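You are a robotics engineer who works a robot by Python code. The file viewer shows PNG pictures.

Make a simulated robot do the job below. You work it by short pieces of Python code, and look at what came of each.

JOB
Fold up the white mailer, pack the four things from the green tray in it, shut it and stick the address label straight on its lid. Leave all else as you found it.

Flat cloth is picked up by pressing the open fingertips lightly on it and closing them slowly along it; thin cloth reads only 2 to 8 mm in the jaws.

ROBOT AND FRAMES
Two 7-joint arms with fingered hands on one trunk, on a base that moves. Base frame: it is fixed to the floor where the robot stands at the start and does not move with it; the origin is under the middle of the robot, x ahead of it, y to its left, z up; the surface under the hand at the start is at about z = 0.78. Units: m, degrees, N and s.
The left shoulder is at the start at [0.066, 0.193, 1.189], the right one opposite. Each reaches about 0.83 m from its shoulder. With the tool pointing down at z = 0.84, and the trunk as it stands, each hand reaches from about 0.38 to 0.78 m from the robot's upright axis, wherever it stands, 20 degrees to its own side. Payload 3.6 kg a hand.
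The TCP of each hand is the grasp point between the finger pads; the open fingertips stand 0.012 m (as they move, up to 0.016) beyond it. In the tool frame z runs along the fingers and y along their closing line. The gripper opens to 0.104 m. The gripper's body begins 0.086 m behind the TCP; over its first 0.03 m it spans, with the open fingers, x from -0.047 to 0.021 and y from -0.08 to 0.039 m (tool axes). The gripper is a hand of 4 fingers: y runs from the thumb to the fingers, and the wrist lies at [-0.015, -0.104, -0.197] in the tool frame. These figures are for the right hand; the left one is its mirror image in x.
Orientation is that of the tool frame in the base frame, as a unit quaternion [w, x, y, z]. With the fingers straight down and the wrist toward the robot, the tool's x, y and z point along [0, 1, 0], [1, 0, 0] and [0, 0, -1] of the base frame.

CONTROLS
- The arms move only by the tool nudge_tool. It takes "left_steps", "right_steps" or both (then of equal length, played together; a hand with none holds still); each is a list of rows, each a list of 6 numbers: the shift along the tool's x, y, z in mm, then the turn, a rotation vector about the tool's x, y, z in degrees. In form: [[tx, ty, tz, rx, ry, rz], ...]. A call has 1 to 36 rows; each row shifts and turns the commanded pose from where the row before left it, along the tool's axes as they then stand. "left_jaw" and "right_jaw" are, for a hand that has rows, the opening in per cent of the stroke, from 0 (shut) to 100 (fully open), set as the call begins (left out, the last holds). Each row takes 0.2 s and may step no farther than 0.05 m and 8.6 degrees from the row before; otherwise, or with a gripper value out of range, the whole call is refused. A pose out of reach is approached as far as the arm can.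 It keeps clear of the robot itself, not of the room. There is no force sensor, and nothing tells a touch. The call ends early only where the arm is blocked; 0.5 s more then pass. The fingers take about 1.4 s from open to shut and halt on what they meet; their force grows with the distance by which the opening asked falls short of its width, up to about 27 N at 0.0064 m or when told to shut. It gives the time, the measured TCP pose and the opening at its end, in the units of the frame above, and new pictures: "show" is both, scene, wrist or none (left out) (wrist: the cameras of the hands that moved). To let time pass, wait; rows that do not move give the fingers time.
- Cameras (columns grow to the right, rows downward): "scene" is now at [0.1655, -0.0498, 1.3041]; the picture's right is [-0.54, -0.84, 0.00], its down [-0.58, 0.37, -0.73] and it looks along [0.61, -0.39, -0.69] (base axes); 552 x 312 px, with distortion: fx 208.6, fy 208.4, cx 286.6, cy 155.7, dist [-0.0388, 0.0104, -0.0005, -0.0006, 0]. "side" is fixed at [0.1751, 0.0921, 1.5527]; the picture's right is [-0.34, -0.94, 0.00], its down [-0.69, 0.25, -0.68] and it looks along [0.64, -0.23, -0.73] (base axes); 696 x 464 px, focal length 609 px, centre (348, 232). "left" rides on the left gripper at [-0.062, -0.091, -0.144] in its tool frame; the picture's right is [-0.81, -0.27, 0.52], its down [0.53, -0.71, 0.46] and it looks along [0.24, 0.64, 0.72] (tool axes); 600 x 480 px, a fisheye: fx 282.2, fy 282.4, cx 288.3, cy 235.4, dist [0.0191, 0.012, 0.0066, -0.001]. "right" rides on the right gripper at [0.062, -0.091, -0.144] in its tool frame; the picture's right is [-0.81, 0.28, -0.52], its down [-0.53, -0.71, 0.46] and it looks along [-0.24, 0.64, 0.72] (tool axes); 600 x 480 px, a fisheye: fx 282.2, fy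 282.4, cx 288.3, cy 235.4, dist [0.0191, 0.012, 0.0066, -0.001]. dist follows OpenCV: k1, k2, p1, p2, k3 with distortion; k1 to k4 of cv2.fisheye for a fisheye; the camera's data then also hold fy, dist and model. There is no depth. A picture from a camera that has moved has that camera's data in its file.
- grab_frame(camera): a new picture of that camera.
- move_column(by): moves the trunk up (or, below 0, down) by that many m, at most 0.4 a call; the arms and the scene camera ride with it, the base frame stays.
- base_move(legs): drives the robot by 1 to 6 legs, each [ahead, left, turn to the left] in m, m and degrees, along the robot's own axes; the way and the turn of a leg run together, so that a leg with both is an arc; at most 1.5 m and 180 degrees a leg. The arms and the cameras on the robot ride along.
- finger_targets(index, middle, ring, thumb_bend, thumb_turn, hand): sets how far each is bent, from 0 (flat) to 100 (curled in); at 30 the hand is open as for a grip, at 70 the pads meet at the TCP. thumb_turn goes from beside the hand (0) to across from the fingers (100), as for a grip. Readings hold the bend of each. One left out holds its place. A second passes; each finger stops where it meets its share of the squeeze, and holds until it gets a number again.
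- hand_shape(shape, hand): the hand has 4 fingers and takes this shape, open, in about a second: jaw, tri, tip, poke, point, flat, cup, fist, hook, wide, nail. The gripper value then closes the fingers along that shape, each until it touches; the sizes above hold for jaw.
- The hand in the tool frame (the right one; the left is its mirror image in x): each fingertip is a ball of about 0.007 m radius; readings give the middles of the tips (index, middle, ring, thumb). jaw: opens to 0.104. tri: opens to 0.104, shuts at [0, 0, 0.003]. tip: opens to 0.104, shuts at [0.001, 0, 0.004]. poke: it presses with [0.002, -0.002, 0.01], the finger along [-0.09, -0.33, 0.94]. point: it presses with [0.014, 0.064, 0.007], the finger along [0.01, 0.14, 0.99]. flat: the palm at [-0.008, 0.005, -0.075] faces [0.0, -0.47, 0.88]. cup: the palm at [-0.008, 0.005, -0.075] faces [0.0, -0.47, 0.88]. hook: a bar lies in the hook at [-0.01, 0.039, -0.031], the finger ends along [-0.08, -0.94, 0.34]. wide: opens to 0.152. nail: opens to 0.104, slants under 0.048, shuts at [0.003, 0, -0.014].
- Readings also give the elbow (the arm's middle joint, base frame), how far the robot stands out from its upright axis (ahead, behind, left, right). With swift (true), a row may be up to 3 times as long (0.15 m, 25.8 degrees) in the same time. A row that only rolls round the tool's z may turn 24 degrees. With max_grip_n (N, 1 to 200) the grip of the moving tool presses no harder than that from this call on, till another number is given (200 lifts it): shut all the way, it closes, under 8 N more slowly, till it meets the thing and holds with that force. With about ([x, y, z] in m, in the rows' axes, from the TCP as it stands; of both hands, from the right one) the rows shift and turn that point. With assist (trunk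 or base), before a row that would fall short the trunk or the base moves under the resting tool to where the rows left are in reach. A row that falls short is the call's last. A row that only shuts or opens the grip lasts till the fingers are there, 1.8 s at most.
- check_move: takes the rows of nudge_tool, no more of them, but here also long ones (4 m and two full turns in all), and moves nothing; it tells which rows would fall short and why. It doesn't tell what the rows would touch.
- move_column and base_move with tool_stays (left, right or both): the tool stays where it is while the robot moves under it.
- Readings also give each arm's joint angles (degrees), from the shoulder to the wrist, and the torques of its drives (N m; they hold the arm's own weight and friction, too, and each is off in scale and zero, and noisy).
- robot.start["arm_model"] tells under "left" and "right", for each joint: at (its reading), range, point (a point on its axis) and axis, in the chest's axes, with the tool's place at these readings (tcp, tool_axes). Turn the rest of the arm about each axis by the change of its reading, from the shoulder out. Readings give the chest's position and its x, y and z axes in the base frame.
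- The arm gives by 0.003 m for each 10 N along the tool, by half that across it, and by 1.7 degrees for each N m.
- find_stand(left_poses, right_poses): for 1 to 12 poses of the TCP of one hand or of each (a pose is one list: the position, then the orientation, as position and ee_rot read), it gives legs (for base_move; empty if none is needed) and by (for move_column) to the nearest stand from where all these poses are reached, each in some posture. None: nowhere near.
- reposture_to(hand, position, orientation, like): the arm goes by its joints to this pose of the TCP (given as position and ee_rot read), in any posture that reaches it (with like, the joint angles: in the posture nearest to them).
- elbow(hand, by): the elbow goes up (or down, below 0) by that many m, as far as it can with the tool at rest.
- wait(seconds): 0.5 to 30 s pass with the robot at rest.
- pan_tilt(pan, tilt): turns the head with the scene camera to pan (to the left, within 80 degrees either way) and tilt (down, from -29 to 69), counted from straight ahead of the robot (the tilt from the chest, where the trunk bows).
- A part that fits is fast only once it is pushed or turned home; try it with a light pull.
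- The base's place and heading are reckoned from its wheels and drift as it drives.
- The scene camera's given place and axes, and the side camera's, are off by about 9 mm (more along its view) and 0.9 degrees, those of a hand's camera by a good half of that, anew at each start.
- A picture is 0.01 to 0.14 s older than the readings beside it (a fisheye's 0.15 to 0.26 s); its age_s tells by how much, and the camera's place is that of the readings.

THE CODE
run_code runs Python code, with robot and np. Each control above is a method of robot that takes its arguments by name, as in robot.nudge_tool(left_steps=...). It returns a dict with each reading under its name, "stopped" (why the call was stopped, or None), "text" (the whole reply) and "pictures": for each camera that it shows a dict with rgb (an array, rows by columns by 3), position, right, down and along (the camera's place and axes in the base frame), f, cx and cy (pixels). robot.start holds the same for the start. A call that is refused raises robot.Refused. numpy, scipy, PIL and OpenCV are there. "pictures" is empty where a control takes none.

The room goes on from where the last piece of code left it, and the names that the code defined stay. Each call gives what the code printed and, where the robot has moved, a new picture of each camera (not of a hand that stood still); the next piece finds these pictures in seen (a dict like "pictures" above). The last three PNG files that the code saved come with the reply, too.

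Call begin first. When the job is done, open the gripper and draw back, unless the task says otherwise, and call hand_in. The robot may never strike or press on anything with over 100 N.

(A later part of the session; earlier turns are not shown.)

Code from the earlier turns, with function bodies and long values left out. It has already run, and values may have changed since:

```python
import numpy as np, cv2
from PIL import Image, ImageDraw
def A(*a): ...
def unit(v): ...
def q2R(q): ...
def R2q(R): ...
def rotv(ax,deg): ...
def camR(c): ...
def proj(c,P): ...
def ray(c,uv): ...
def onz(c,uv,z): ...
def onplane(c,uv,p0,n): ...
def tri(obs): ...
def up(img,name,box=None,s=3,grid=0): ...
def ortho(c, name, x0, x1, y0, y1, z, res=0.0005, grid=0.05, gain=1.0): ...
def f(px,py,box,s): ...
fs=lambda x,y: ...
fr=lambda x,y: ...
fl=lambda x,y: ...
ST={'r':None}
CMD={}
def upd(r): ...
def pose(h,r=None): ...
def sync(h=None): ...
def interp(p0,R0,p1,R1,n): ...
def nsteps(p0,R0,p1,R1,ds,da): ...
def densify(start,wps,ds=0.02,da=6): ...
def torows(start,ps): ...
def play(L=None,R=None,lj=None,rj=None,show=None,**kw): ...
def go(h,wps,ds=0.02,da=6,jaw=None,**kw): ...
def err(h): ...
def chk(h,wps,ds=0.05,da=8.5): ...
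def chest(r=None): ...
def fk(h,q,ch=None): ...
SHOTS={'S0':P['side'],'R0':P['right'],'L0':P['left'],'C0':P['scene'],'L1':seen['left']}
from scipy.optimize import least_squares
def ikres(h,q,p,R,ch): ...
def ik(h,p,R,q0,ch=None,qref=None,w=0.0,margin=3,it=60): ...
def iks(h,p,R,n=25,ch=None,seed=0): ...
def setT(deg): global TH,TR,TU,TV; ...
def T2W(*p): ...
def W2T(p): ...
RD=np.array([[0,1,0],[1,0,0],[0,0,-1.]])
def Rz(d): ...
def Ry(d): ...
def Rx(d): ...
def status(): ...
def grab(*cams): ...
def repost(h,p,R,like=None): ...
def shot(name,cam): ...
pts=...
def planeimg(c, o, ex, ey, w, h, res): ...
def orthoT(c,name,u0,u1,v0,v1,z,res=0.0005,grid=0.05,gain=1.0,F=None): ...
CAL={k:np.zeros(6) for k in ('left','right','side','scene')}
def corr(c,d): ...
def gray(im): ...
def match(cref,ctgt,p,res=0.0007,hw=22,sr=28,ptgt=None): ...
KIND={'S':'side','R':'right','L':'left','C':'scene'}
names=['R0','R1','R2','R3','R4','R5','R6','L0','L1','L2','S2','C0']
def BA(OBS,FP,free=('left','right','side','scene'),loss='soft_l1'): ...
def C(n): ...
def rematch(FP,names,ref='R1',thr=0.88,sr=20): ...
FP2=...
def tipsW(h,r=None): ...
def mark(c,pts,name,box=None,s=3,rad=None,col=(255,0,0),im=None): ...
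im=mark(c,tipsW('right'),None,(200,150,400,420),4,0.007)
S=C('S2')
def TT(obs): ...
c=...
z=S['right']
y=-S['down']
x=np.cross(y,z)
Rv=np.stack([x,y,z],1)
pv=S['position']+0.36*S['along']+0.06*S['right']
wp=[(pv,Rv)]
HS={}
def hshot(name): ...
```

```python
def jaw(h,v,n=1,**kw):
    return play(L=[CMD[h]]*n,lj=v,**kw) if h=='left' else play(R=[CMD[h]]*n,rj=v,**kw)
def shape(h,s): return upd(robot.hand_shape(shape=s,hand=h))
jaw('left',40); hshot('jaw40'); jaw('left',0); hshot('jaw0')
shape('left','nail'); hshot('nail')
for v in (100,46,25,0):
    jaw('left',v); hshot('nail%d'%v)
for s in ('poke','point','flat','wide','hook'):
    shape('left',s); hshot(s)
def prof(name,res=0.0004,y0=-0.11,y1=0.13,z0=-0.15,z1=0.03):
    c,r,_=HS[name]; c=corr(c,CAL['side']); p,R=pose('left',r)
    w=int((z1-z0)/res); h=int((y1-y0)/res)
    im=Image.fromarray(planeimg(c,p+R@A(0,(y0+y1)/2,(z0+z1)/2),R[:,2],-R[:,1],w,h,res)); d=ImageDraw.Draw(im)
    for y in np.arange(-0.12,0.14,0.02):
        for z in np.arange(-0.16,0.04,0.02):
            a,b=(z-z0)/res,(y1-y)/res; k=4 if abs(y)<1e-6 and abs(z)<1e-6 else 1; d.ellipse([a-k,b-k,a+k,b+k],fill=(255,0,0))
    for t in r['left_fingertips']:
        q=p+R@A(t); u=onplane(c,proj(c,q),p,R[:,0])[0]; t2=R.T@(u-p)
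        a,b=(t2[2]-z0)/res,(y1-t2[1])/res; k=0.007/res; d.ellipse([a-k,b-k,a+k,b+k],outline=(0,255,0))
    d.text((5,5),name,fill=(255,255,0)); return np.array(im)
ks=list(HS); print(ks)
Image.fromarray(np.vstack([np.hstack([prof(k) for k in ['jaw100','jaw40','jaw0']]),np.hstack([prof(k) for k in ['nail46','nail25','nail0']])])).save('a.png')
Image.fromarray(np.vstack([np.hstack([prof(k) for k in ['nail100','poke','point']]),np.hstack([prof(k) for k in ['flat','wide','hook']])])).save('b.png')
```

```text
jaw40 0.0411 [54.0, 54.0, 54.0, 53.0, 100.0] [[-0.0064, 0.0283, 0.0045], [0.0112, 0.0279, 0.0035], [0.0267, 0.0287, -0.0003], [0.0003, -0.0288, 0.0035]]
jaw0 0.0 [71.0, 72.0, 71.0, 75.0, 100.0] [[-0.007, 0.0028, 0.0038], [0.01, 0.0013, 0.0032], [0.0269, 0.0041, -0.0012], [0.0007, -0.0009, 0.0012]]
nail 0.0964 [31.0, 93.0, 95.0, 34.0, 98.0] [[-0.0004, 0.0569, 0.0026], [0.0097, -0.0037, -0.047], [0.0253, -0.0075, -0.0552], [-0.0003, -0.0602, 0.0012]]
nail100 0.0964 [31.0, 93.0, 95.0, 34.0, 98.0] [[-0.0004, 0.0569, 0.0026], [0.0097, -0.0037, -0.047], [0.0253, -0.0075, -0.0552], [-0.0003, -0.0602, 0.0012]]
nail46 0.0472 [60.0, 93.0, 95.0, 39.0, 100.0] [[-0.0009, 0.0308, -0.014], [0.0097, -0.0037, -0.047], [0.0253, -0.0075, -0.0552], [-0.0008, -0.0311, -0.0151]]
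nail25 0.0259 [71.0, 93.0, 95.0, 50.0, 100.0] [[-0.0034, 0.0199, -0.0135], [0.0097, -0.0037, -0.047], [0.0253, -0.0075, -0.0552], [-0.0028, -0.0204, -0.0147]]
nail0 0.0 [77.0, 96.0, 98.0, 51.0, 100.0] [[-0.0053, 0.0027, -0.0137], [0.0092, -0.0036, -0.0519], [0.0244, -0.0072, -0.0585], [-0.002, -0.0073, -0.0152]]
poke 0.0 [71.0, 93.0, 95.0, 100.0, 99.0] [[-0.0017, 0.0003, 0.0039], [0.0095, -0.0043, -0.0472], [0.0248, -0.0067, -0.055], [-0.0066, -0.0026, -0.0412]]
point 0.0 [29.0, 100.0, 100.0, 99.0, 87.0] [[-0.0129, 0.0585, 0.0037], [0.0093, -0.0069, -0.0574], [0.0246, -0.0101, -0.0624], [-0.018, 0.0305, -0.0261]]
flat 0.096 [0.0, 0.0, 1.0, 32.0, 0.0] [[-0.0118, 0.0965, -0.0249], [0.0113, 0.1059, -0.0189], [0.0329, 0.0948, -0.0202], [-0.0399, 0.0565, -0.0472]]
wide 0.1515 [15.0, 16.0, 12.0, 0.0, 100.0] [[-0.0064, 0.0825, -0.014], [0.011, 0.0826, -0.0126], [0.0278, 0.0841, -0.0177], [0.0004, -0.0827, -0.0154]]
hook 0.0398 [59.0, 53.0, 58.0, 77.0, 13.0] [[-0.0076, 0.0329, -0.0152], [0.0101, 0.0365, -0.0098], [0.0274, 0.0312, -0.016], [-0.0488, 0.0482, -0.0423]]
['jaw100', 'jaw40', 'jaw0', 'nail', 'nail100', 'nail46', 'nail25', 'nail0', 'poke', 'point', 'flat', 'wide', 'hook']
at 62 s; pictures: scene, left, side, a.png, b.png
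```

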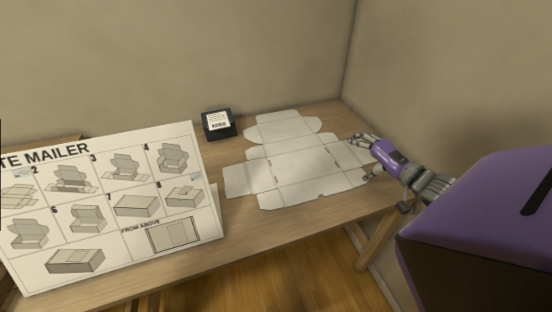

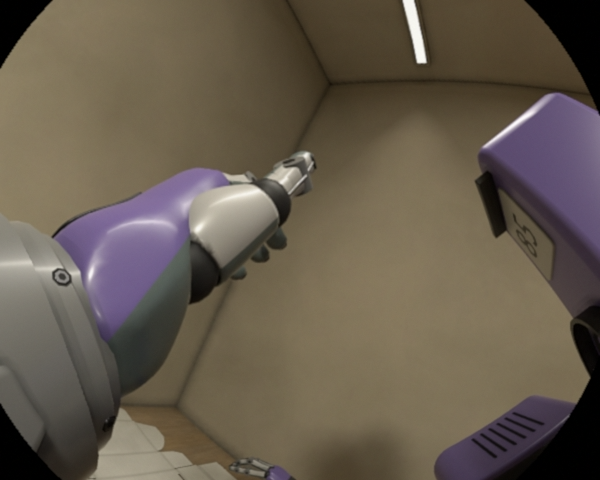

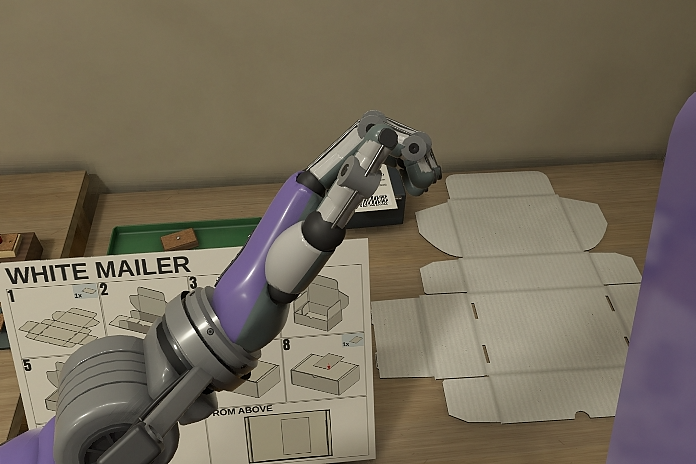

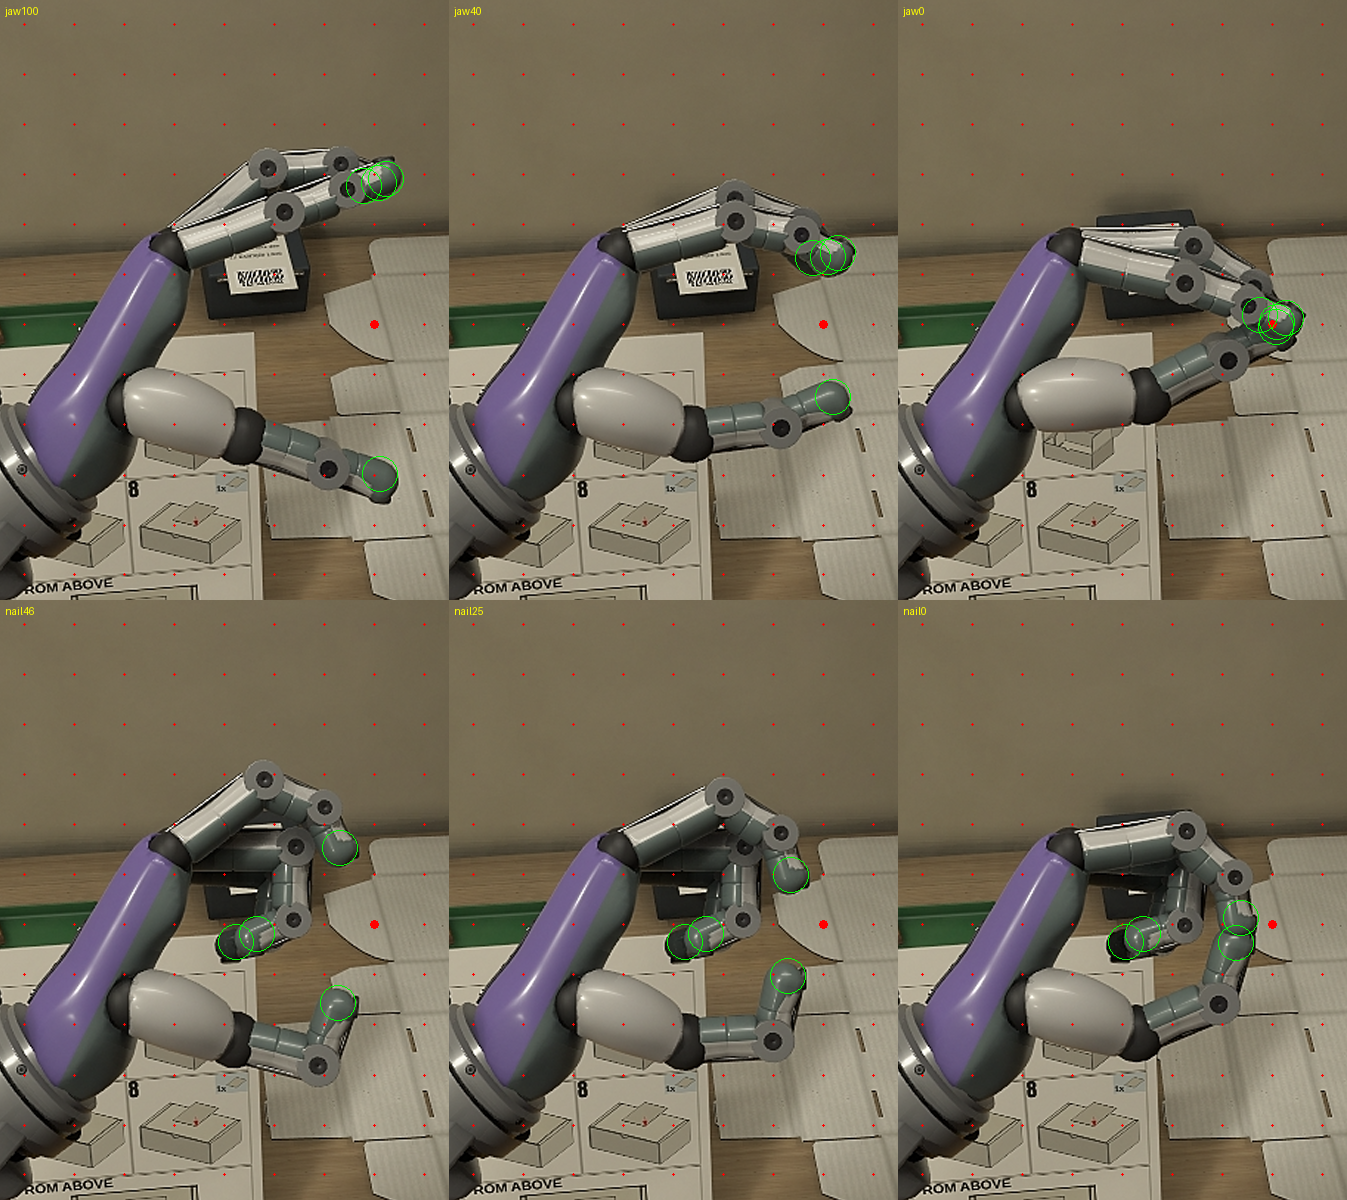

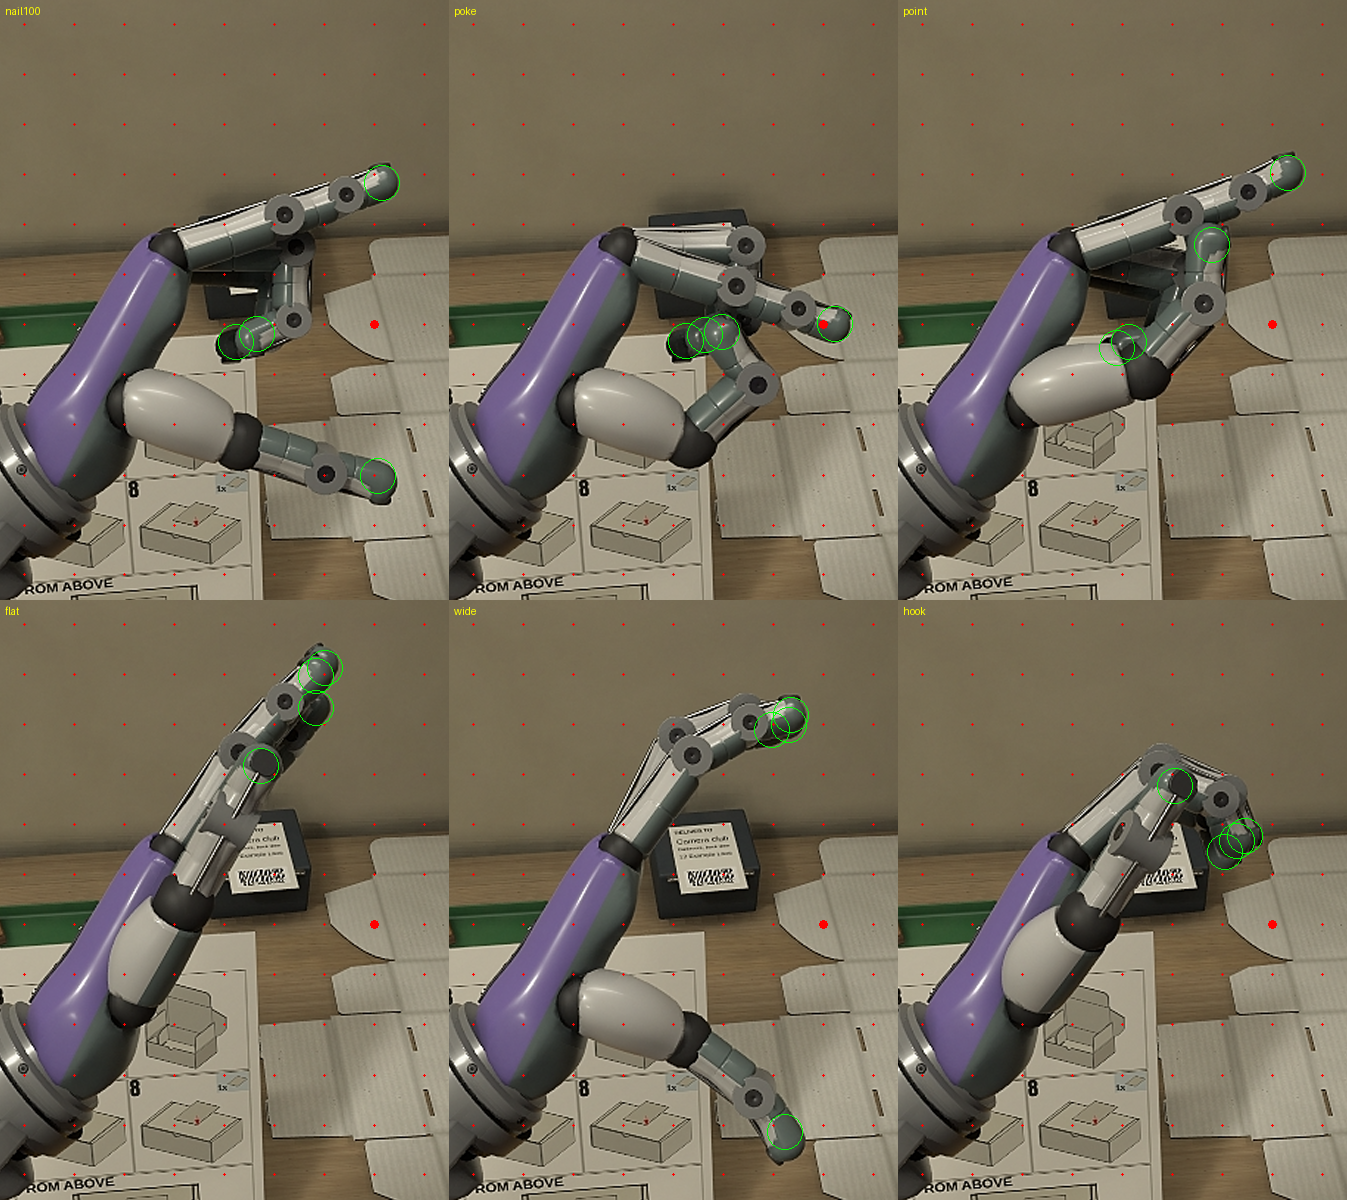

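```python
Image.fromarray(np.hstack([prof(k,0.0001,-0.07,0.06,-0.045,0.005) for k in ['nail46','nail25']])).save('a.png')
Image.fromarray(np.hstack([prof(k,0.0001,y0,y1,-0.035,0.015) for k,y0,y1 in [('poke',-0.03,0.03),('jaw100',-0.085,-0.025),('jaw100',0.03,0.09)]])).save('b.png')
# left camera calibration check on fingertips
ims=[]
for k in ['jaw100','jaw40','nail46','wide']:
    c,r,lc=HS[k]; im=mark(lc,tipsW('left',r),None,(220,150,400,450),2.5,0.007); mark(corr(lc,CAL['left']),tipsW('left',r),None,(220,150,400,450),2.5,0.007,(0,255,0),im); ims.append(np.array(im))
Image.fromarray(np.hstack(ims)).save('c.png')
```

```text
at 62 s; pictures: a.png, b.png, c.png
```

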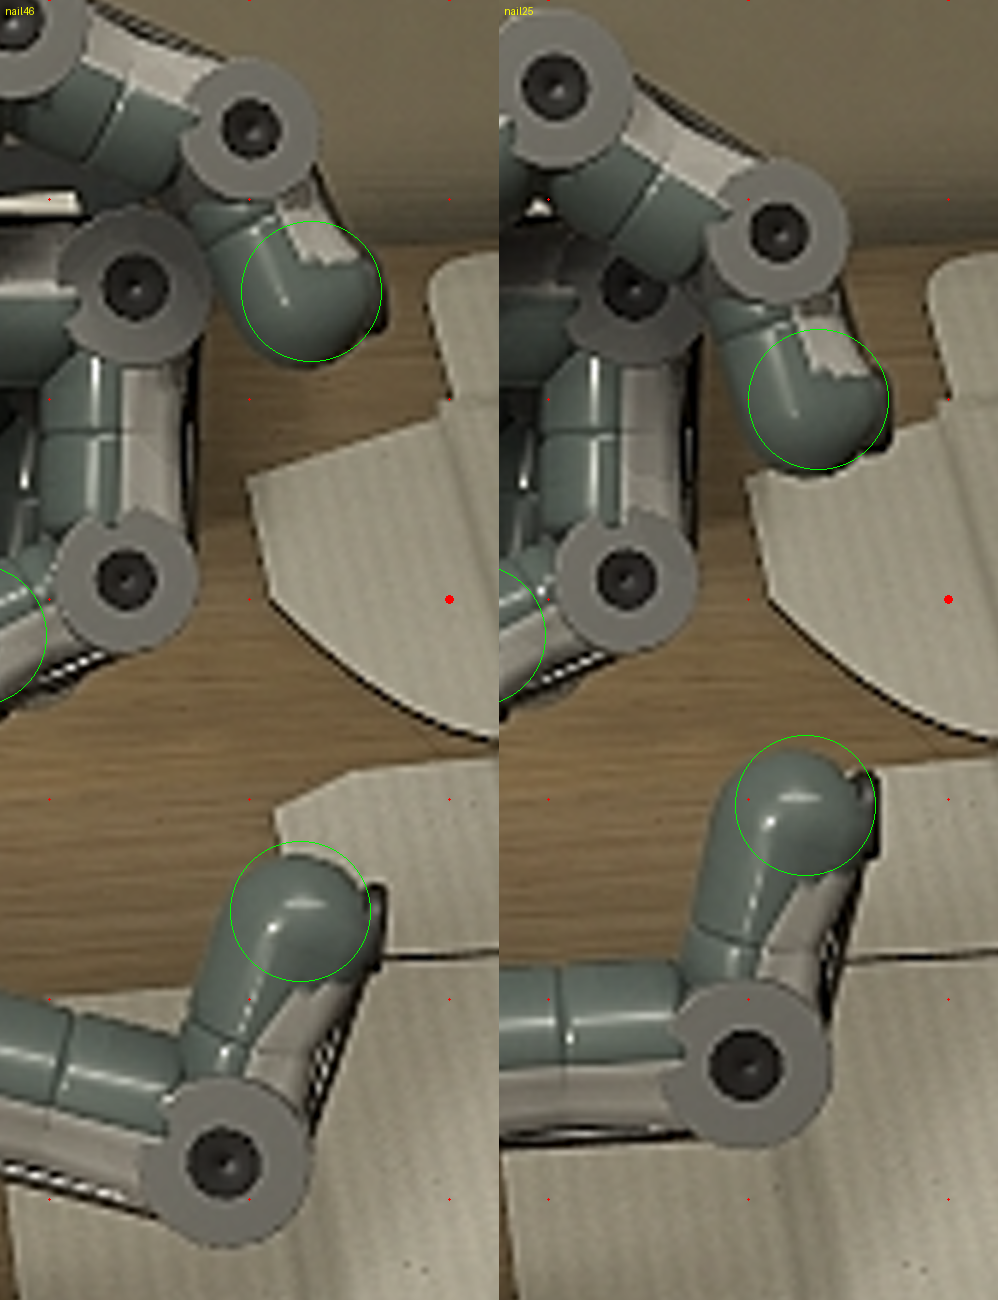

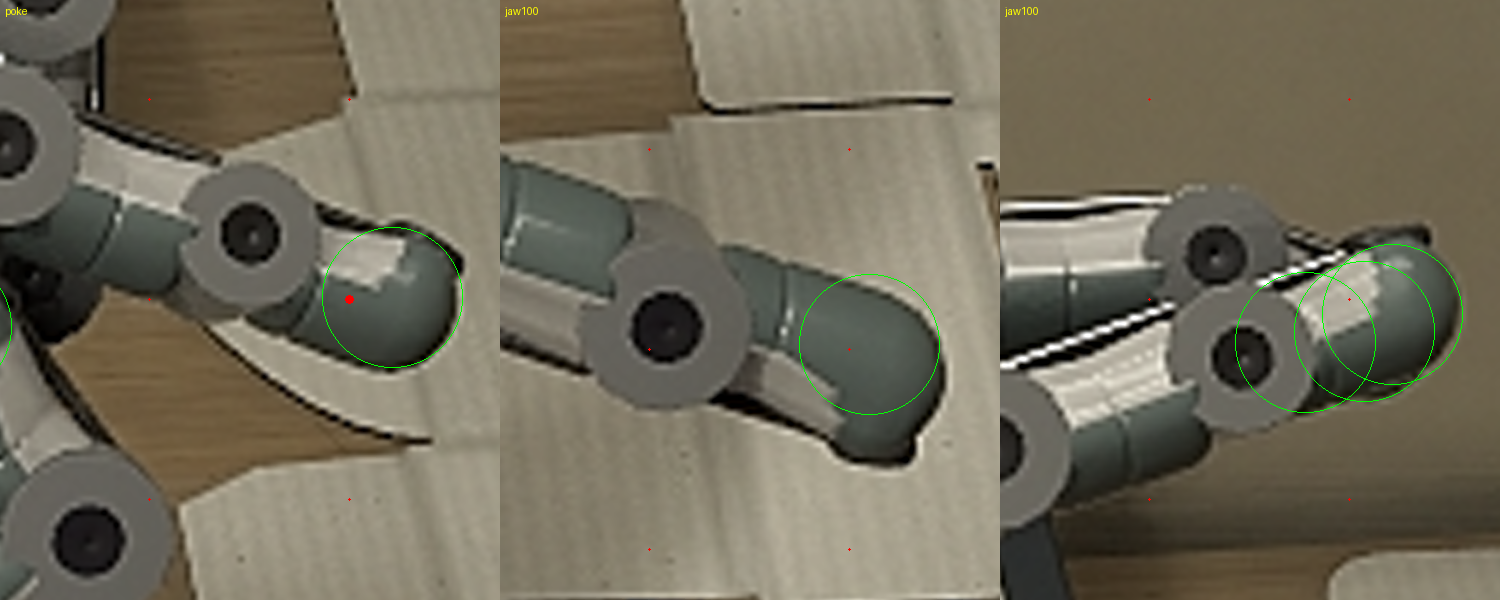

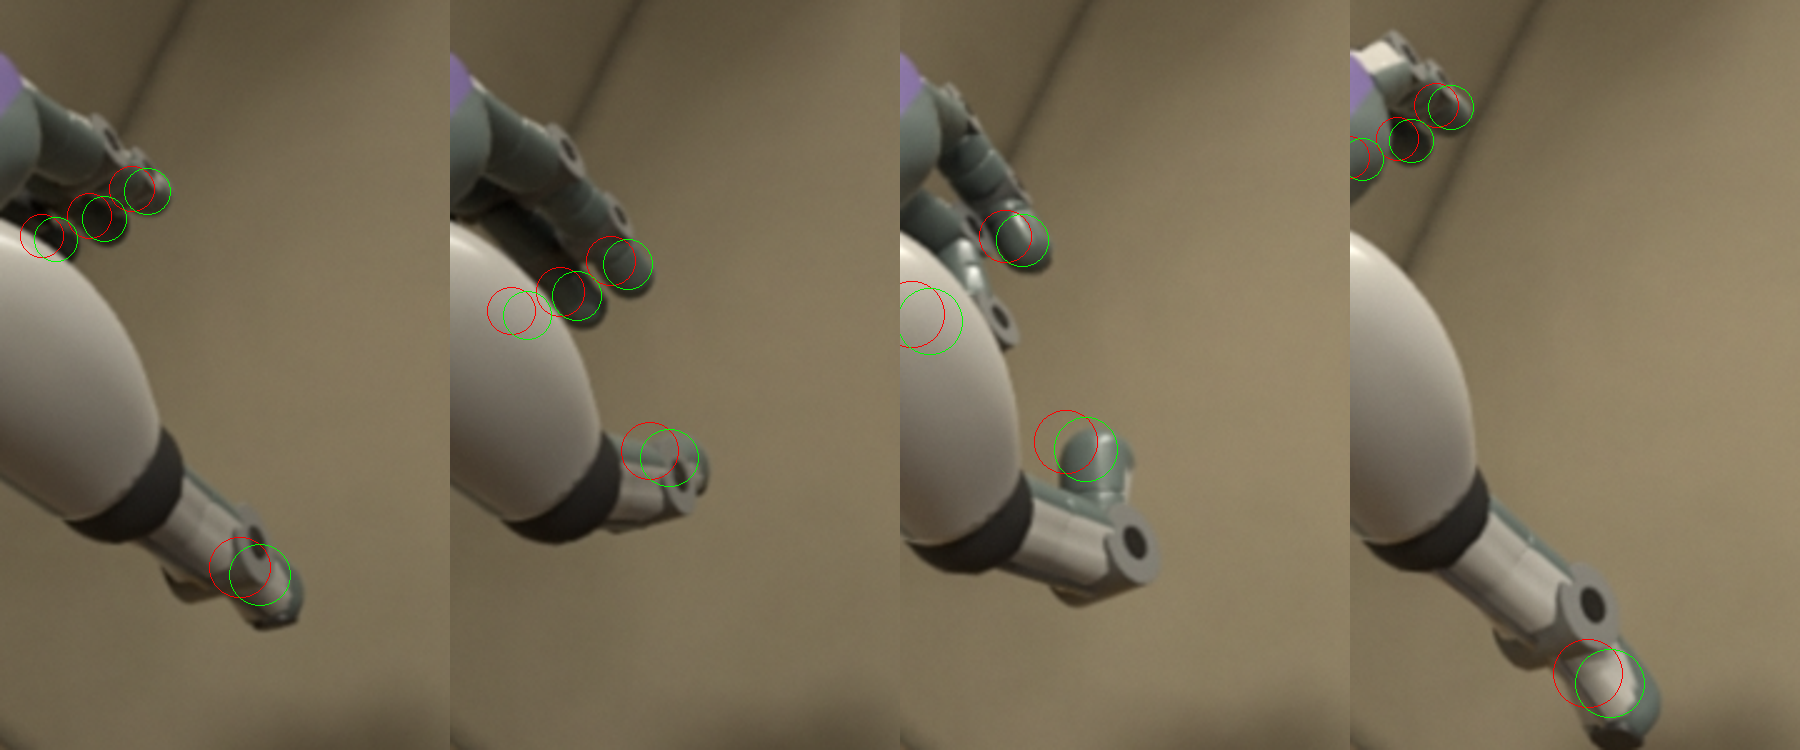

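```python
lib6=r'''
def sx(h): return 1 if h=='right' else -1
def spheres(h,q,ch=None):
    p,R,pts,axs=fk(h,q,ch); s=sx(h); out=[]
    sh,el,wr=pts[1],pts[3],pts[5]
    for t in (0.5,0.75,1.0): out.append(('upper',sh+(el-sh)*t,0.06))
    for t,r in ((0.25,0.05),(0.5,0.07),(0.7,0.07),(1.0,0.05)): out.append(('fore',pts[4]*0+el+(wr-el)*t+(pts[4]-(el+(wr-el)*0.33))*(1-abs(t-0.33)/0.67),r))
    for n,c,r in (('wrist',(-0.015,-0.07,-0.152),0.04),('palm',(-0.012,-0.04,-0.125),0.035),('palm',(-0.012,0.01,-0.095),0.035),('cam',(0.062,-0.091,-0.144),0.025),('cam',(0.03,-0.09,-0.16),0.025)):
        out.append((n,p+R@A(c[0]*s,c[1],c[2]),r))
    return out,p,R
def dcard(p):
    o=A(0.4646,0.0546,0.7843); e1=A(0.5988,0.056,1.065)-o; L=np.linalg.norm(e1); e1=e1/L
    d=p-o; a=np.clip(d@e1,0,L); b=np.clip(d[1],0,0.44); q=o+a*e1+A(0,b,0); return np.linalg.norm(p-q)
def dbox(p,lo,hi): return np.linalg.norm(np.maximum(np.maximum(A(lo)-p,p-A(hi)),0))
def clear(h,q,tips=None,ch=None):
    sp,p,R=spheres(h,q,ch); best={}
    if tips is not None: sp=sp+[('tip',p+R@A(t),0.008) for t in tips]
    for n,c,r in sp:
        c=W2T(c)
        ds={'wallR':c[1]+0.615,'wallB':1.018-c[0],'card':dcard(c),'block':dbox(c,(0.85,-0.055,0.78),(0.99,0.07,0.86))}
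        if n!='tip': ds['table']=dbox(c,(0.40,-0.6,0.7),(1.02,2,0.78))
        for k,d in ds.items():
            if k not in best or d-r<best[k][0]: best[k]=(d-r,n)
    return best
def fmtc(b,thr=0.08): return ' '.join('%s:%.3f(%s)'%(k,v[0],v[1]) for k,v in b.items() if v[0]<thr)
def plan(h,wps,q=None,ds=0.03,da=8,verbose=True):
    q=A(q if q is not None else ST['r'][h+'_joint angles']); cur=CMD[h]; tips=ST['r'][h+'_fingertips']; ok=True
    for p,R in wps:
        R=cur[1] if R is None else R; worst={}; em=0
        for pp,RR in densify(cur,[(p,R)],ds,da):
            q,e,pts=ik(h,pp,RR,q,it=12); em=max(em,e)
            for k,v in clear(h,q,tips).items():
                if k not in worst or v[0]<worst[k][0]: worst[k]=v
        cur=(A(p),R)
        if verbose: print(W2T(p),'q',q.round(0),'el',W2T(pts[3]).round(2),'ikerr %.1f'%em,fmtc(worst))
    return q
def status():
    r=ST['r']
    for h in ('left','right'):
        e=err(h); print(h,'T',W2T(r[h+'_position']),'q',np.round(r[h+'_joint angles']).astype(int),'el',W2T(r[h+'_elbow']).round(3),'err',e[0].round(1),e[1].round(1),'w',r[h+'_width'],fmtc(clear(h,r[h+'_joint angles'],r[h+'_fingertips'])))
'''
open('lib6.py','w').write(lib6); exec(lib6)
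shape('left','jaw')
wl=[(A(0.44,0.18,1.16),Ry(-20)@Rz(-20)@RD)]
wr=[(A(0.45,-0.35,0.98),RD@np.eye(3)),(A(0.47,-0.15,0.98),Ry(-15)@RD)]
plan('left',wl); plan('right',wr)
print(chk('left',wl)['text']); print(chk('right',wr)['text'])
```

```text
[0.3834 0.2811 1.16  ] q [102.  66. -40. 141.  68. -86.  46.] el [0.09 0.51 1.17] ikerr 0.7 
[ 0.5213 -0.2307  0.98  ] q [-33.  89.  58. 125.  65. -59.  41.] el [ 0.21 -0.47  1.18] ikerr 0.0 wallR:0.076(upper)
[ 0.4923 -0.0318  0.98  ] q [-45. 125.  59. 141.  30. -75. 101.] el [ 0.36 -0.36  1.23] ikerr 0.0 card:0.061(tip)
every row is in reach
left fingertips at the last pose, as now bent (base frame): [[0.49, 0.155, 1.174], [0.497, 0.171, 1.175], [0.499, 0.186, 1.179], [0.388, 0.197, 1.138]]
every row is in reach
right fingertips at the last pose, as now bent (base frame): [[0.528, -0.144, 0.992], [0.529, -0.161, 0.992], [0.528, -0.178, 0.996], [0.414, -0.15, 0.963]]
at 63 s; pictures: scene, left, side
```

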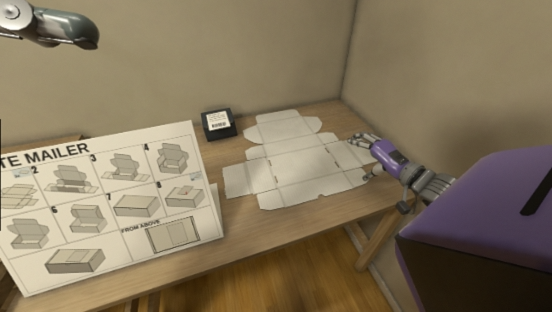

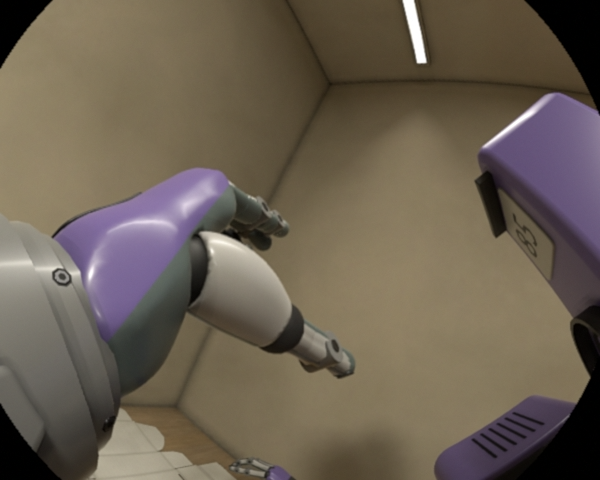

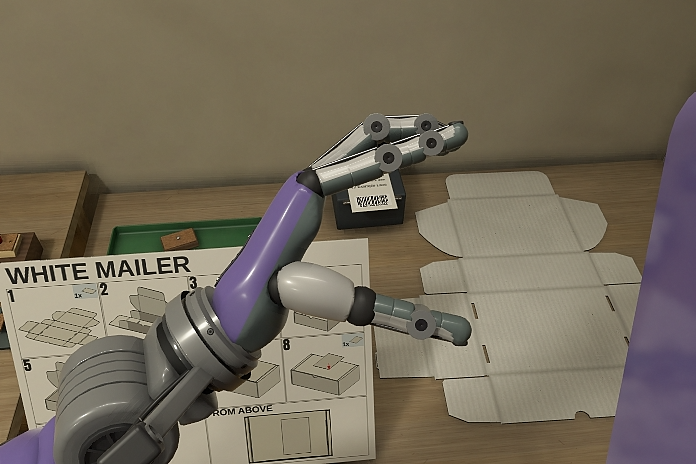

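```python
wl=[(A(0.50,0.15,1.16),Ry(-20)@Rz(-20)@RD)]
wr=[(T2W(0.57,-0.25,0.95),TR@Ry(-15)@RD),(T2W(0.57,-0.15,0.95),TR@Ry(-15)@RD)]
go('left',wl,ds=0.03,da=7); go('right',wr[:1],ds=0.025); status(); go('right',wr[1:],ds=0.025); status()
print(ST['r']['stands out'])
```

```text
left T [0.4484 0.2686 1.1592] q [106  56 -50 130  59 -85  44] el [0.146 0.489 1.174] err [ 0.1  2.1 -0.8] [0.2 0.  0. ] w 0.104 
right T [ 0.5672 -0.2494  0.9489] q [ 20  71   2 125  32 -63  54] el [ 0.199 -0.453  1.082] err [-2.6  1.3 -1.1] [-0.1  0.3 -0.3] w 0.1037 
left T [0.4492 0.2691 1.1582] q [106  56 -50 130  59 -85  44] el [0.146 0.489 1.174] err [ 1.   2.4 -1.8] [ 0.1 -0.   0. ] w 0.104 
right T [ 0.5693 -0.1486  0.9508] q [ 46  53 -21 128  20 -83  54] el [ 0.258 -0.384  1.016] err [-0.4  1.5  0.8] [-0.   0.  -0.2] w 0.1037 
[0.584, 0.26, 0.511, 0.515]
at 69 s; pictures: scene, right, left, side
```

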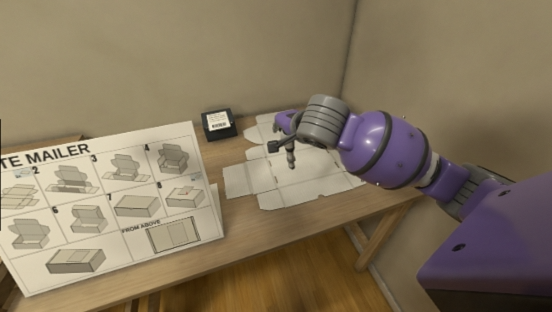

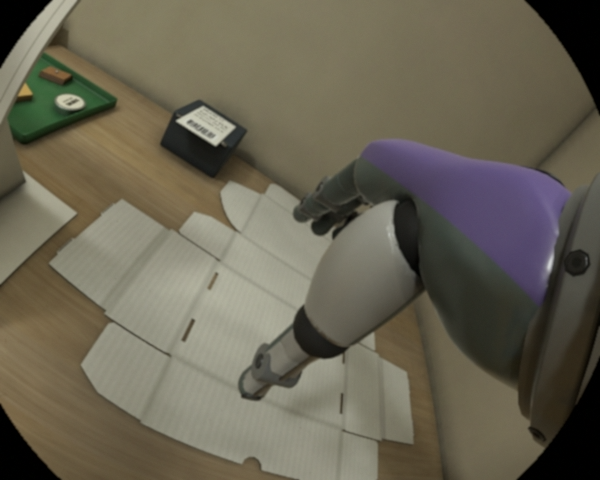

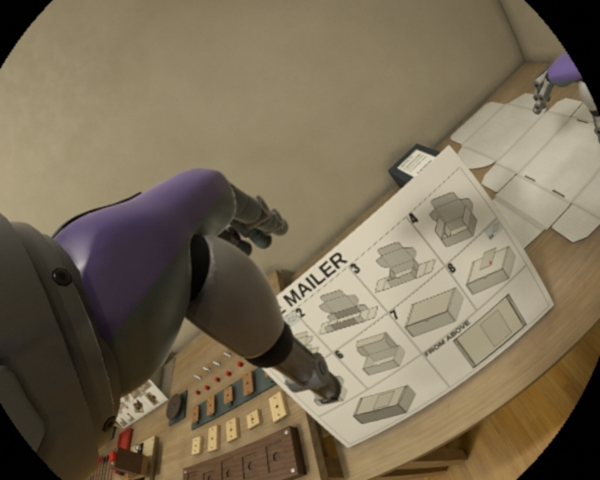

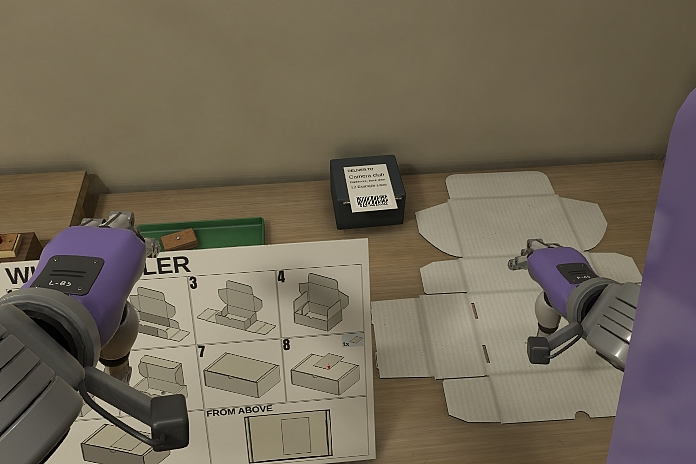

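```python
r=upd(robot.elbow(hand='right',by=-0.08)); status(); print(r['stands out'])
r=upd(robot.elbow(hand='left',by=-0.12)); status(); print(r['stands out'])
```

```text
left T [0.4492 0.2693 1.1578] q [106  56 -50 130  59 -85  44] el [0.146 0.489 1.174] err [ 1.   2.6 -2.2] [0.2 0.  0. ] w 0.104 
right T [ 0.5695 -0.1484  0.9505] q [ 40  34  -5 128  13 -89  33] el [ 0.24  -0.314  0.944] err [-0.1  1.6  0.5] [ 0.1  0.1 -0. ] w 0.1037 
[0.584, 0.26, 0.511, 0.436]
left T [0.449  0.2694 1.1578] q [  82   27  -14  130   41 -113   20] el [0.225 0.394 1.054] err [ 0.8  2.8 -2.2] [ 0.1 -0.   0. ] w 0.104 
right T [ 0.5694 -0.1485  0.9508] q [ 40  34  -5 128  13 -89  33] el [ 0.24  -0.314  0.943] err [-0.2  1.6  0.8] [-0.  0. -0.] w 0.1037 
[0.584, 0.26, 0.396, 0.436]
at 72 s; pictures: scene, side
```

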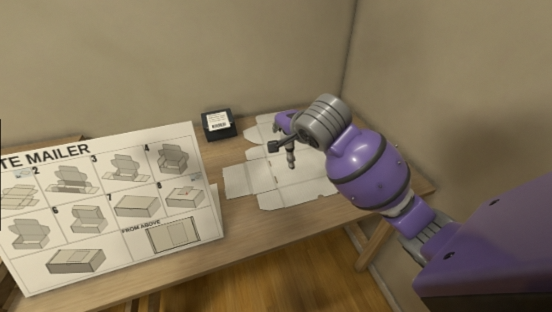

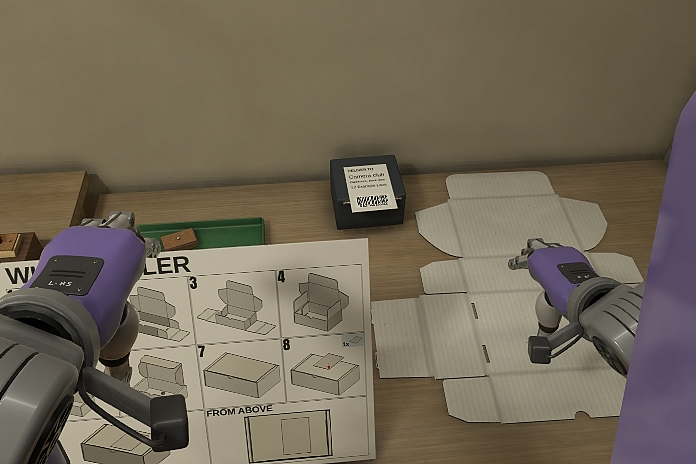

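```python
r=upd(robot.base_move(legs=[[-0.01,-0.039,0],[0,0,-24]])); sync(); print(r['robot x, y, heading'],r['chest position'],r['chest axes']); status()
r=upd(robot.pan_tilt(pan=-8,tilt=50))
```

```text
[-0.0087, -0.0409, -23.3] [0.034, -0.0573, 1.1989] [[0.8225, -0.3558, -0.4437], [0.397, 0.9178, -0.0001], [0.4073, -0.176, 0.8962]]
left T [0.5165 0.0297 1.1596] q [  82   27  -14  130   41 -113   21] el [0.362 0.232 1.055] err [0. 0. 0.] [0. 0. 0.] w 0.104 
right T [ 0.4632 -0.4022  0.9492] q [ 40  34  -5 128  13 -89  33] el [ 0.094 -0.423  0.943] err [0. 0. 0.] [0. 0. 0.] w 0.1037
at 76 s; pictures: scene, right, left, side
```

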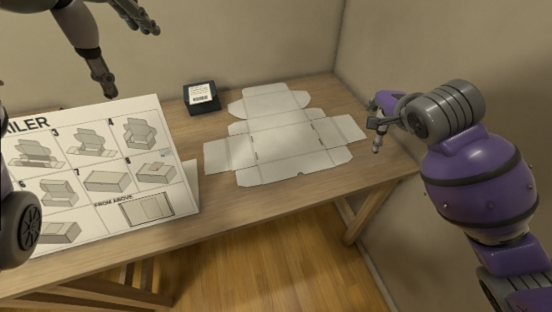

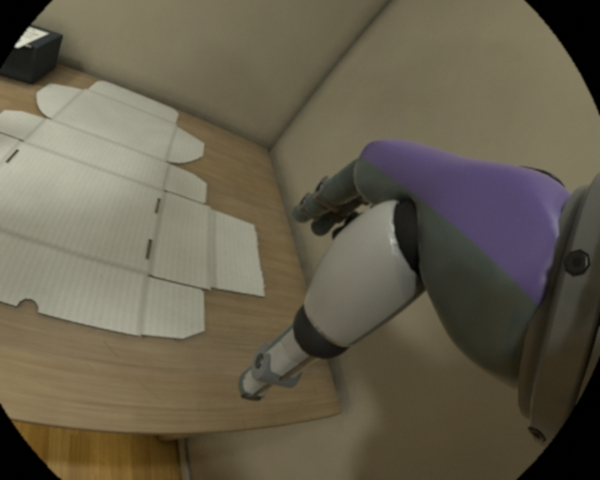

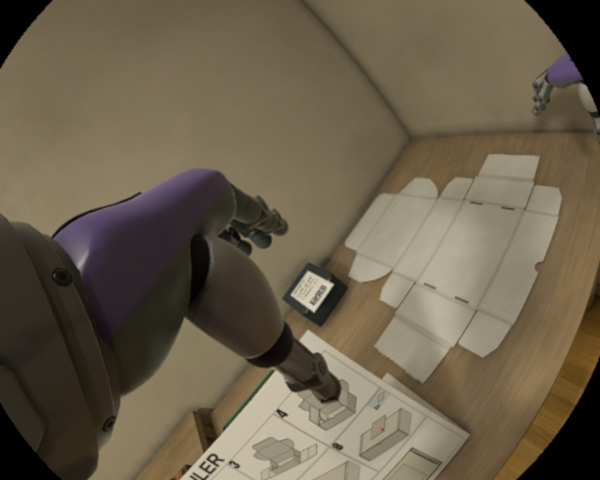

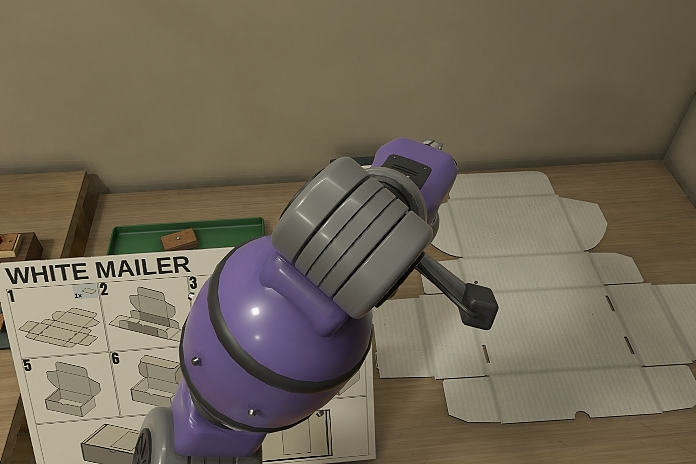

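```python
shot('R7','right'); shot('L3','left'); shot('C1','scene')
wl=[(T2W(0.53,-0.12,1.12),TR@Rz(-25)@Ry(-15)@RD),(T2W(0.58,-0.13,0.92),TR@Rz(-25)@RD),(T2W(0.66,-0.17,0.88),TR@Rz(-45)@Ry(5)@RD),(T2W(0.54,-0.14,0.88),TR@Rz(-20)@Ry(-35)@RD)]
plan('left',wl); print(chk('left',wl)['text'])
```

```text
[ 0.53 -0.12  1.12] q [  86.   11.  -35.  117.   26. -109.   35.] el [0.38 0.14 1.06] ikerr 0.0 
[ 0.58 -0.13  0.92] q [ 73.  12. -42.  93.  23. -88.  30.] el [0.34 0.14 1.  ] ikerr 0.0 card:0.078(fore)
[ 0.66 -0.17  0.88] q [ 89.  -0. -43.  46.  41. -67.  -6.] el [0.38 0.07 1.07] ikerr 0.0 card:0.040(fore)
[ 0.54 -0.14  0.88] q [ 43.  14. -44. 111. -25. -56.  46.] el [0.21 0.18 0.9 ] ikerr 0.0 card:0.040(fore)
every row is in reach
left fingertips at the last pose, as now bent (base frame): [[0.529, -0.301, 0.91], [0.539, -0.287, 0.91], [0.546, -0.273, 0.913], [0.45, -0.241, 0.844]]
at 77 s; pictures: scene, side
```

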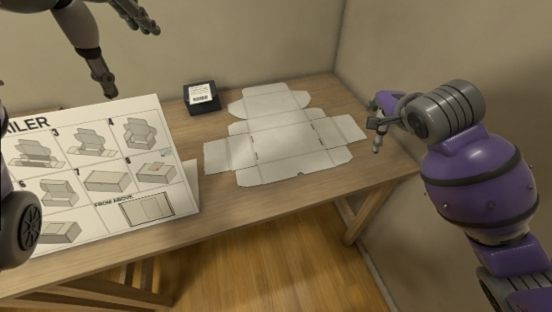

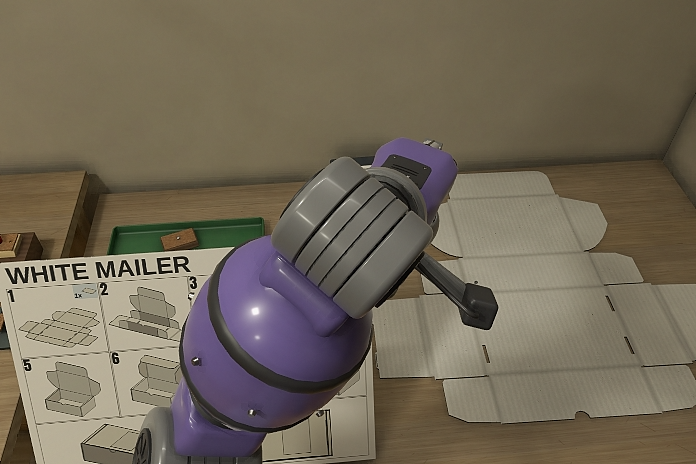

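```python
wl[2]=(T2W(0.61,-0.20,0.88),TR@Rz(-45)@Ry(5)@RD)
for i,w in enumerate(wl):
    r=go('left',[w],ds=0.025,da=7); status()
    if r['stopped']: break
    shot('L%d'%(i+4),'left')
lib7=r'''
G=np.zeros(3)
def g2(Gv=None):
    Gv=G if Gv is None else Gv; return Rz(Gv[2]),A(Gv[0],Gv[1],0)
def totrue(p,Gv=None): R,t=g2(Gv); return (np.array(p)-t)@R
def torep(p,Gv=None): R,t=g2(Gv); return np.array(p)@R.T+t
def camtrue(c,Gv):
    R,t=g2(Gv); c=dict(c); c['position']=totrue(c['position'],Gv)
    for k in('right','down','along'): c[k]=R.T@c[k]
    return c
def fix(c,kind,Gv=None):
    if kind!='side': c=camtrue(c,G if Gv is None else Gv)
    return corr(c,CAL[kind])
def pose(h,r=None):
    r=r or ST['r']; return totrue(r[h+'_position']), g2()[0].T@q2R(r[h+'_ee_rot'])
def chest(r=None):
    r=r or ST['r']; return totrue(r['chest position']), g2()[0].T@A(r['chest axes']).T
def repost(h,p,R,like=None):
    a=dict(hand=h,position=[float(x) for x in torep(p)],orientation=R2q(g2()[0]@R))
    if like is not None: a['like']=[float(x) for x in like]
    r=upd(robot.reposture_to(**a)); CMD[h]=(A(p),R); return r
def status():
    r=ST['r']
    for h in ('left','right'):
        e=err(h); print(h,'T',W2T(pose(h)[0]),'q',np.round(r[h+'_joint angles']).astype(int),'el',W2T(totrue(r[h+'_elbow'])).round(3),'err',(W2T(e[0])).round(1),W2T(e[1]).round(1),'w',r[h+'_width'],fmtc(clear(h,r[h+'_joint angles'],r[h+'_fingertips'])))
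def cams(*ks): return [fix(c,k) for c,k in zip(grab(*ks),ks)]
'''
open('lib7.py','w').write(lib7); exec(lib7)
new=['R7','L3','C1','L4','L5','L6','L7']
EP={n:0 for n in SHOTS}; EP.update({n:1 for n in new}); GS={0:np.zeros(3),1:np.zeros(3)}
def C(n): return fix(SHOTS[n],KIND[n[0]],GS[EP[n]])
def BA2(OBS,FP,free=('left','right','side','scene'),eps=(1,),loss='soft_l1'):
    keys=sorted({o[0] for o in OBS}); idx={k:i for i,k in enumerate(keys)}
    nf=6*len(free); ne=3*len(eps)
    x0=np.r_[np.concatenate([CAL[k] for k in free]),np.concatenate([GS[e]*A(1,1,0.01) for e in eps]),np.concatenate([FP[k] for k in keys])]
    byn={}
    for o in OBS: byn.setdefault(o[1],[]).append(o)
    def res(x):
        for i,k in enumerate(free): CAL[k]=x[6*i:6*i+6].copy()
        for i,e in enumerate(eps): GS[e]=x[nf+3*i:nf+3*i+3]*A(1,1,100)
        Pn=x[nf+ne:].reshape(-1,3); out=[]
        for n,os_ in byn.items():
            out.append((proj(C(n),Pn[[idx[o[0]] for o in os_]])-np.array([o[2] for o in os_])).ravel()/0.6)
        for k in free:
            s=(0.005,0.006) if k in('left','right') else (0.008,0.01)
            out.append(CAL[k][:3]/s[0]); out.append(CAL[k][3:]/s[1])
        return np.concatenate(out)
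    s=least_squares(res,x0,loss=loss,x_scale=0.001); rr=res(s.x)*0.6
    Pn=s.x[nf+ne:].reshape(-1,3); i=0
    for n,os_ in byn.items():
        e=rr[i:i+2*len(os_)].reshape(-1,2); i+=2*len(os_); print(n,len(os_),'%.2f/%.2f'%(np.median(np.linalg.norm(e,axis=1)),np.linalg.norm(e,axis=1).max()),end='; ')
    print(); return {k:Pn[idx[k]] for k in keys}
for sr in (45,20):
    OBS=rematch(FP2,names+new,sr=sr,thr=0.9); FP2=BA2(OBS,FP2)
print(GS)
for k in CAL: print(k,CAL[k][:3]*1000,np.degrees(CAL[k][3:]))
for k,p in FP2.items(): print(k,W2T(p))
```

```text
left T [ 0.5273 -0.1229  1.1196] q [  92   17  -43  116   33 -105   44] el [0.391 0.163 1.085] err [-3.3 -2.1 -0.4] [ 0.3 -0.2 -0. ] w 0.104 
right T [ 0.463  -0.4025  0.9494] q [ 40  34  -5 128  13 -89  33] el [ 0.094 -0.426  0.943] err [-0.2 -0.3  0.2] [-0.   0.1 -0.1] w 0.1037 
left T [ 0.5808 -0.1336  0.9217] q [ 79  16 -51  92  29 -84  36] el [0.356 0.162 1.018] err [-0.1 -3.6  1.7] [-0.2  0.2 -0.4] w 0.104 card:0.075(fore)
right T [ 0.4631 -0.4025  0.9493] q [ 40  34  -5 128  13 -89  33] el [ 0.094 -0.423  0.941] err [-0.1 -0.3  0.1] [ 0.  -0.  -0.1] w 0.1037 
left T [ 0.609  -0.2036  0.8802] q [ 86   3 -53  61  42 -70   8] el [0.371 0.085 1.052] err [-1.8 -3.3  0.2] [ 0.1  0.2 -0. ] w 0.104 card:0.063(fore)
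right T [ 0.463  -0.4024  0.9494] q [ 40  34  -5 128  13 -89  33] el [ 0.094 -0.423  0.941] err [-0.2 -0.2  0.2] [-0.   0.1 -0.1] w 0.1037 
left T [ 0.5406 -0.1406  0.8807] q [ 51  20 -54 111 -24 -60  58] el [0.249 0.203 0.922] err [ 0.4 -0.7  0.7] [-0.2 -0.2 -0.2] w 0.104 
right T [ 0.463  -0.4024  0.9494] q [ 40  34  -5 128  13 -89  33] el [ 0.094 -0.423  0.941] err [-0.2 -0.2  0.2] [ 0.  -0.  -0.1] w 0.1037 
R0 13 0.36/0.87; R1 19 0.69/0.93; R2 17 0.31/14.10; R3 14 0.37/0.70; R4 15 0.39/0.97; R5 12 0.52/0.77; R6 16 0.36/1.07; L0 11 0.32/0.54; L1 12 0.32/0.53; L2 8 0.67/2.41; S2 13 0.14/0.21; C0 16 0.22/0.42; L3 18 0.38/0.67; C1 17 0.21/0.32; L4 15 0.44/0.94; L6 7 0.25/0.64; L7 15 0.32/15.59; R7 11 0.38/0.65; L5 10 0.14/1.15; 
R0 13 0.37/0.82; R1 19 0.67/0.90; R2 16 0.32/0.63; R3 14 0.37/0.73; R4 15 0.42/1.01; R5 12 0.52/0.80; R6 16 0.31/1.40; L0 11 0.29/0.64; L1 12 0.36/0.71; L2 7 0.61/0.83; S2 13 0.11/0.18; C0 16 0.22/0.39; L3 18 0.43/0.67; C1 16 0.20/0.33; L4 15 0.43/5.73; L6 7 0.28/0.57; L7 14 0.31/0.48; R7 11 0.29/0.69; L5 10 0.19/1.41; 
{0: array([0., 0., 0.]), 1: array([0.002 , 0.0014, 0.1817])}
left [-5.7931 -4.5433  3.0777] [-0.3433 -0.2225  0.3603]
right [ 0.6468  4.0121 14.2188] [-0.4169  0.1892  0.0879]
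side [  2.9596  -1.5496 -16.1722] [0.7606 0.5429 0.0799]
scene [ 5.2704 -0.9295  5.2453] [0.1182 0.5031 0.7092]
earLB [ 0.7879 -0.0646  0.7834]
earLF [ 0.5134 -0.0596  0.7851]
flapL [ 0.9449 -0.1454  0.7833]
flapR [ 0.9383 -0.3549  0.7838]
flapTL [ 1.0083 -0.1578  0.7838]
innerLB [0.724  0.0336 0.783 ]
lidLB [ 0.802  -0.1337  0.7828]
notch [ 0.4969 -0.2367  0.7837]
sideLB [ 0.7282 -0.0535  0.7831]
sideLF [ 0.5718 -0.0503  0.7831]
slitLB [ 0.7251 -0.1278  0.7829]
slitLF [ 0.5705 -0.1228  0.7825]
slitRB [ 0.7172 -0.3607  0.7827]
slitRF [ 0.5604 -0.3544  0.783 ]
slotLB [ 0.6872 -0.1307  0.7832]
slotLF [ 0.6068 -0.1291  0.7828]
slotRB [ 0.6801 -0.3543  0.7832]
slotRF [ 0.6008 -0.3508  0.7831]
wingL [ 0.9212 -0.0772  0.7833]
at 86 s; pictures: scene, left, side
```

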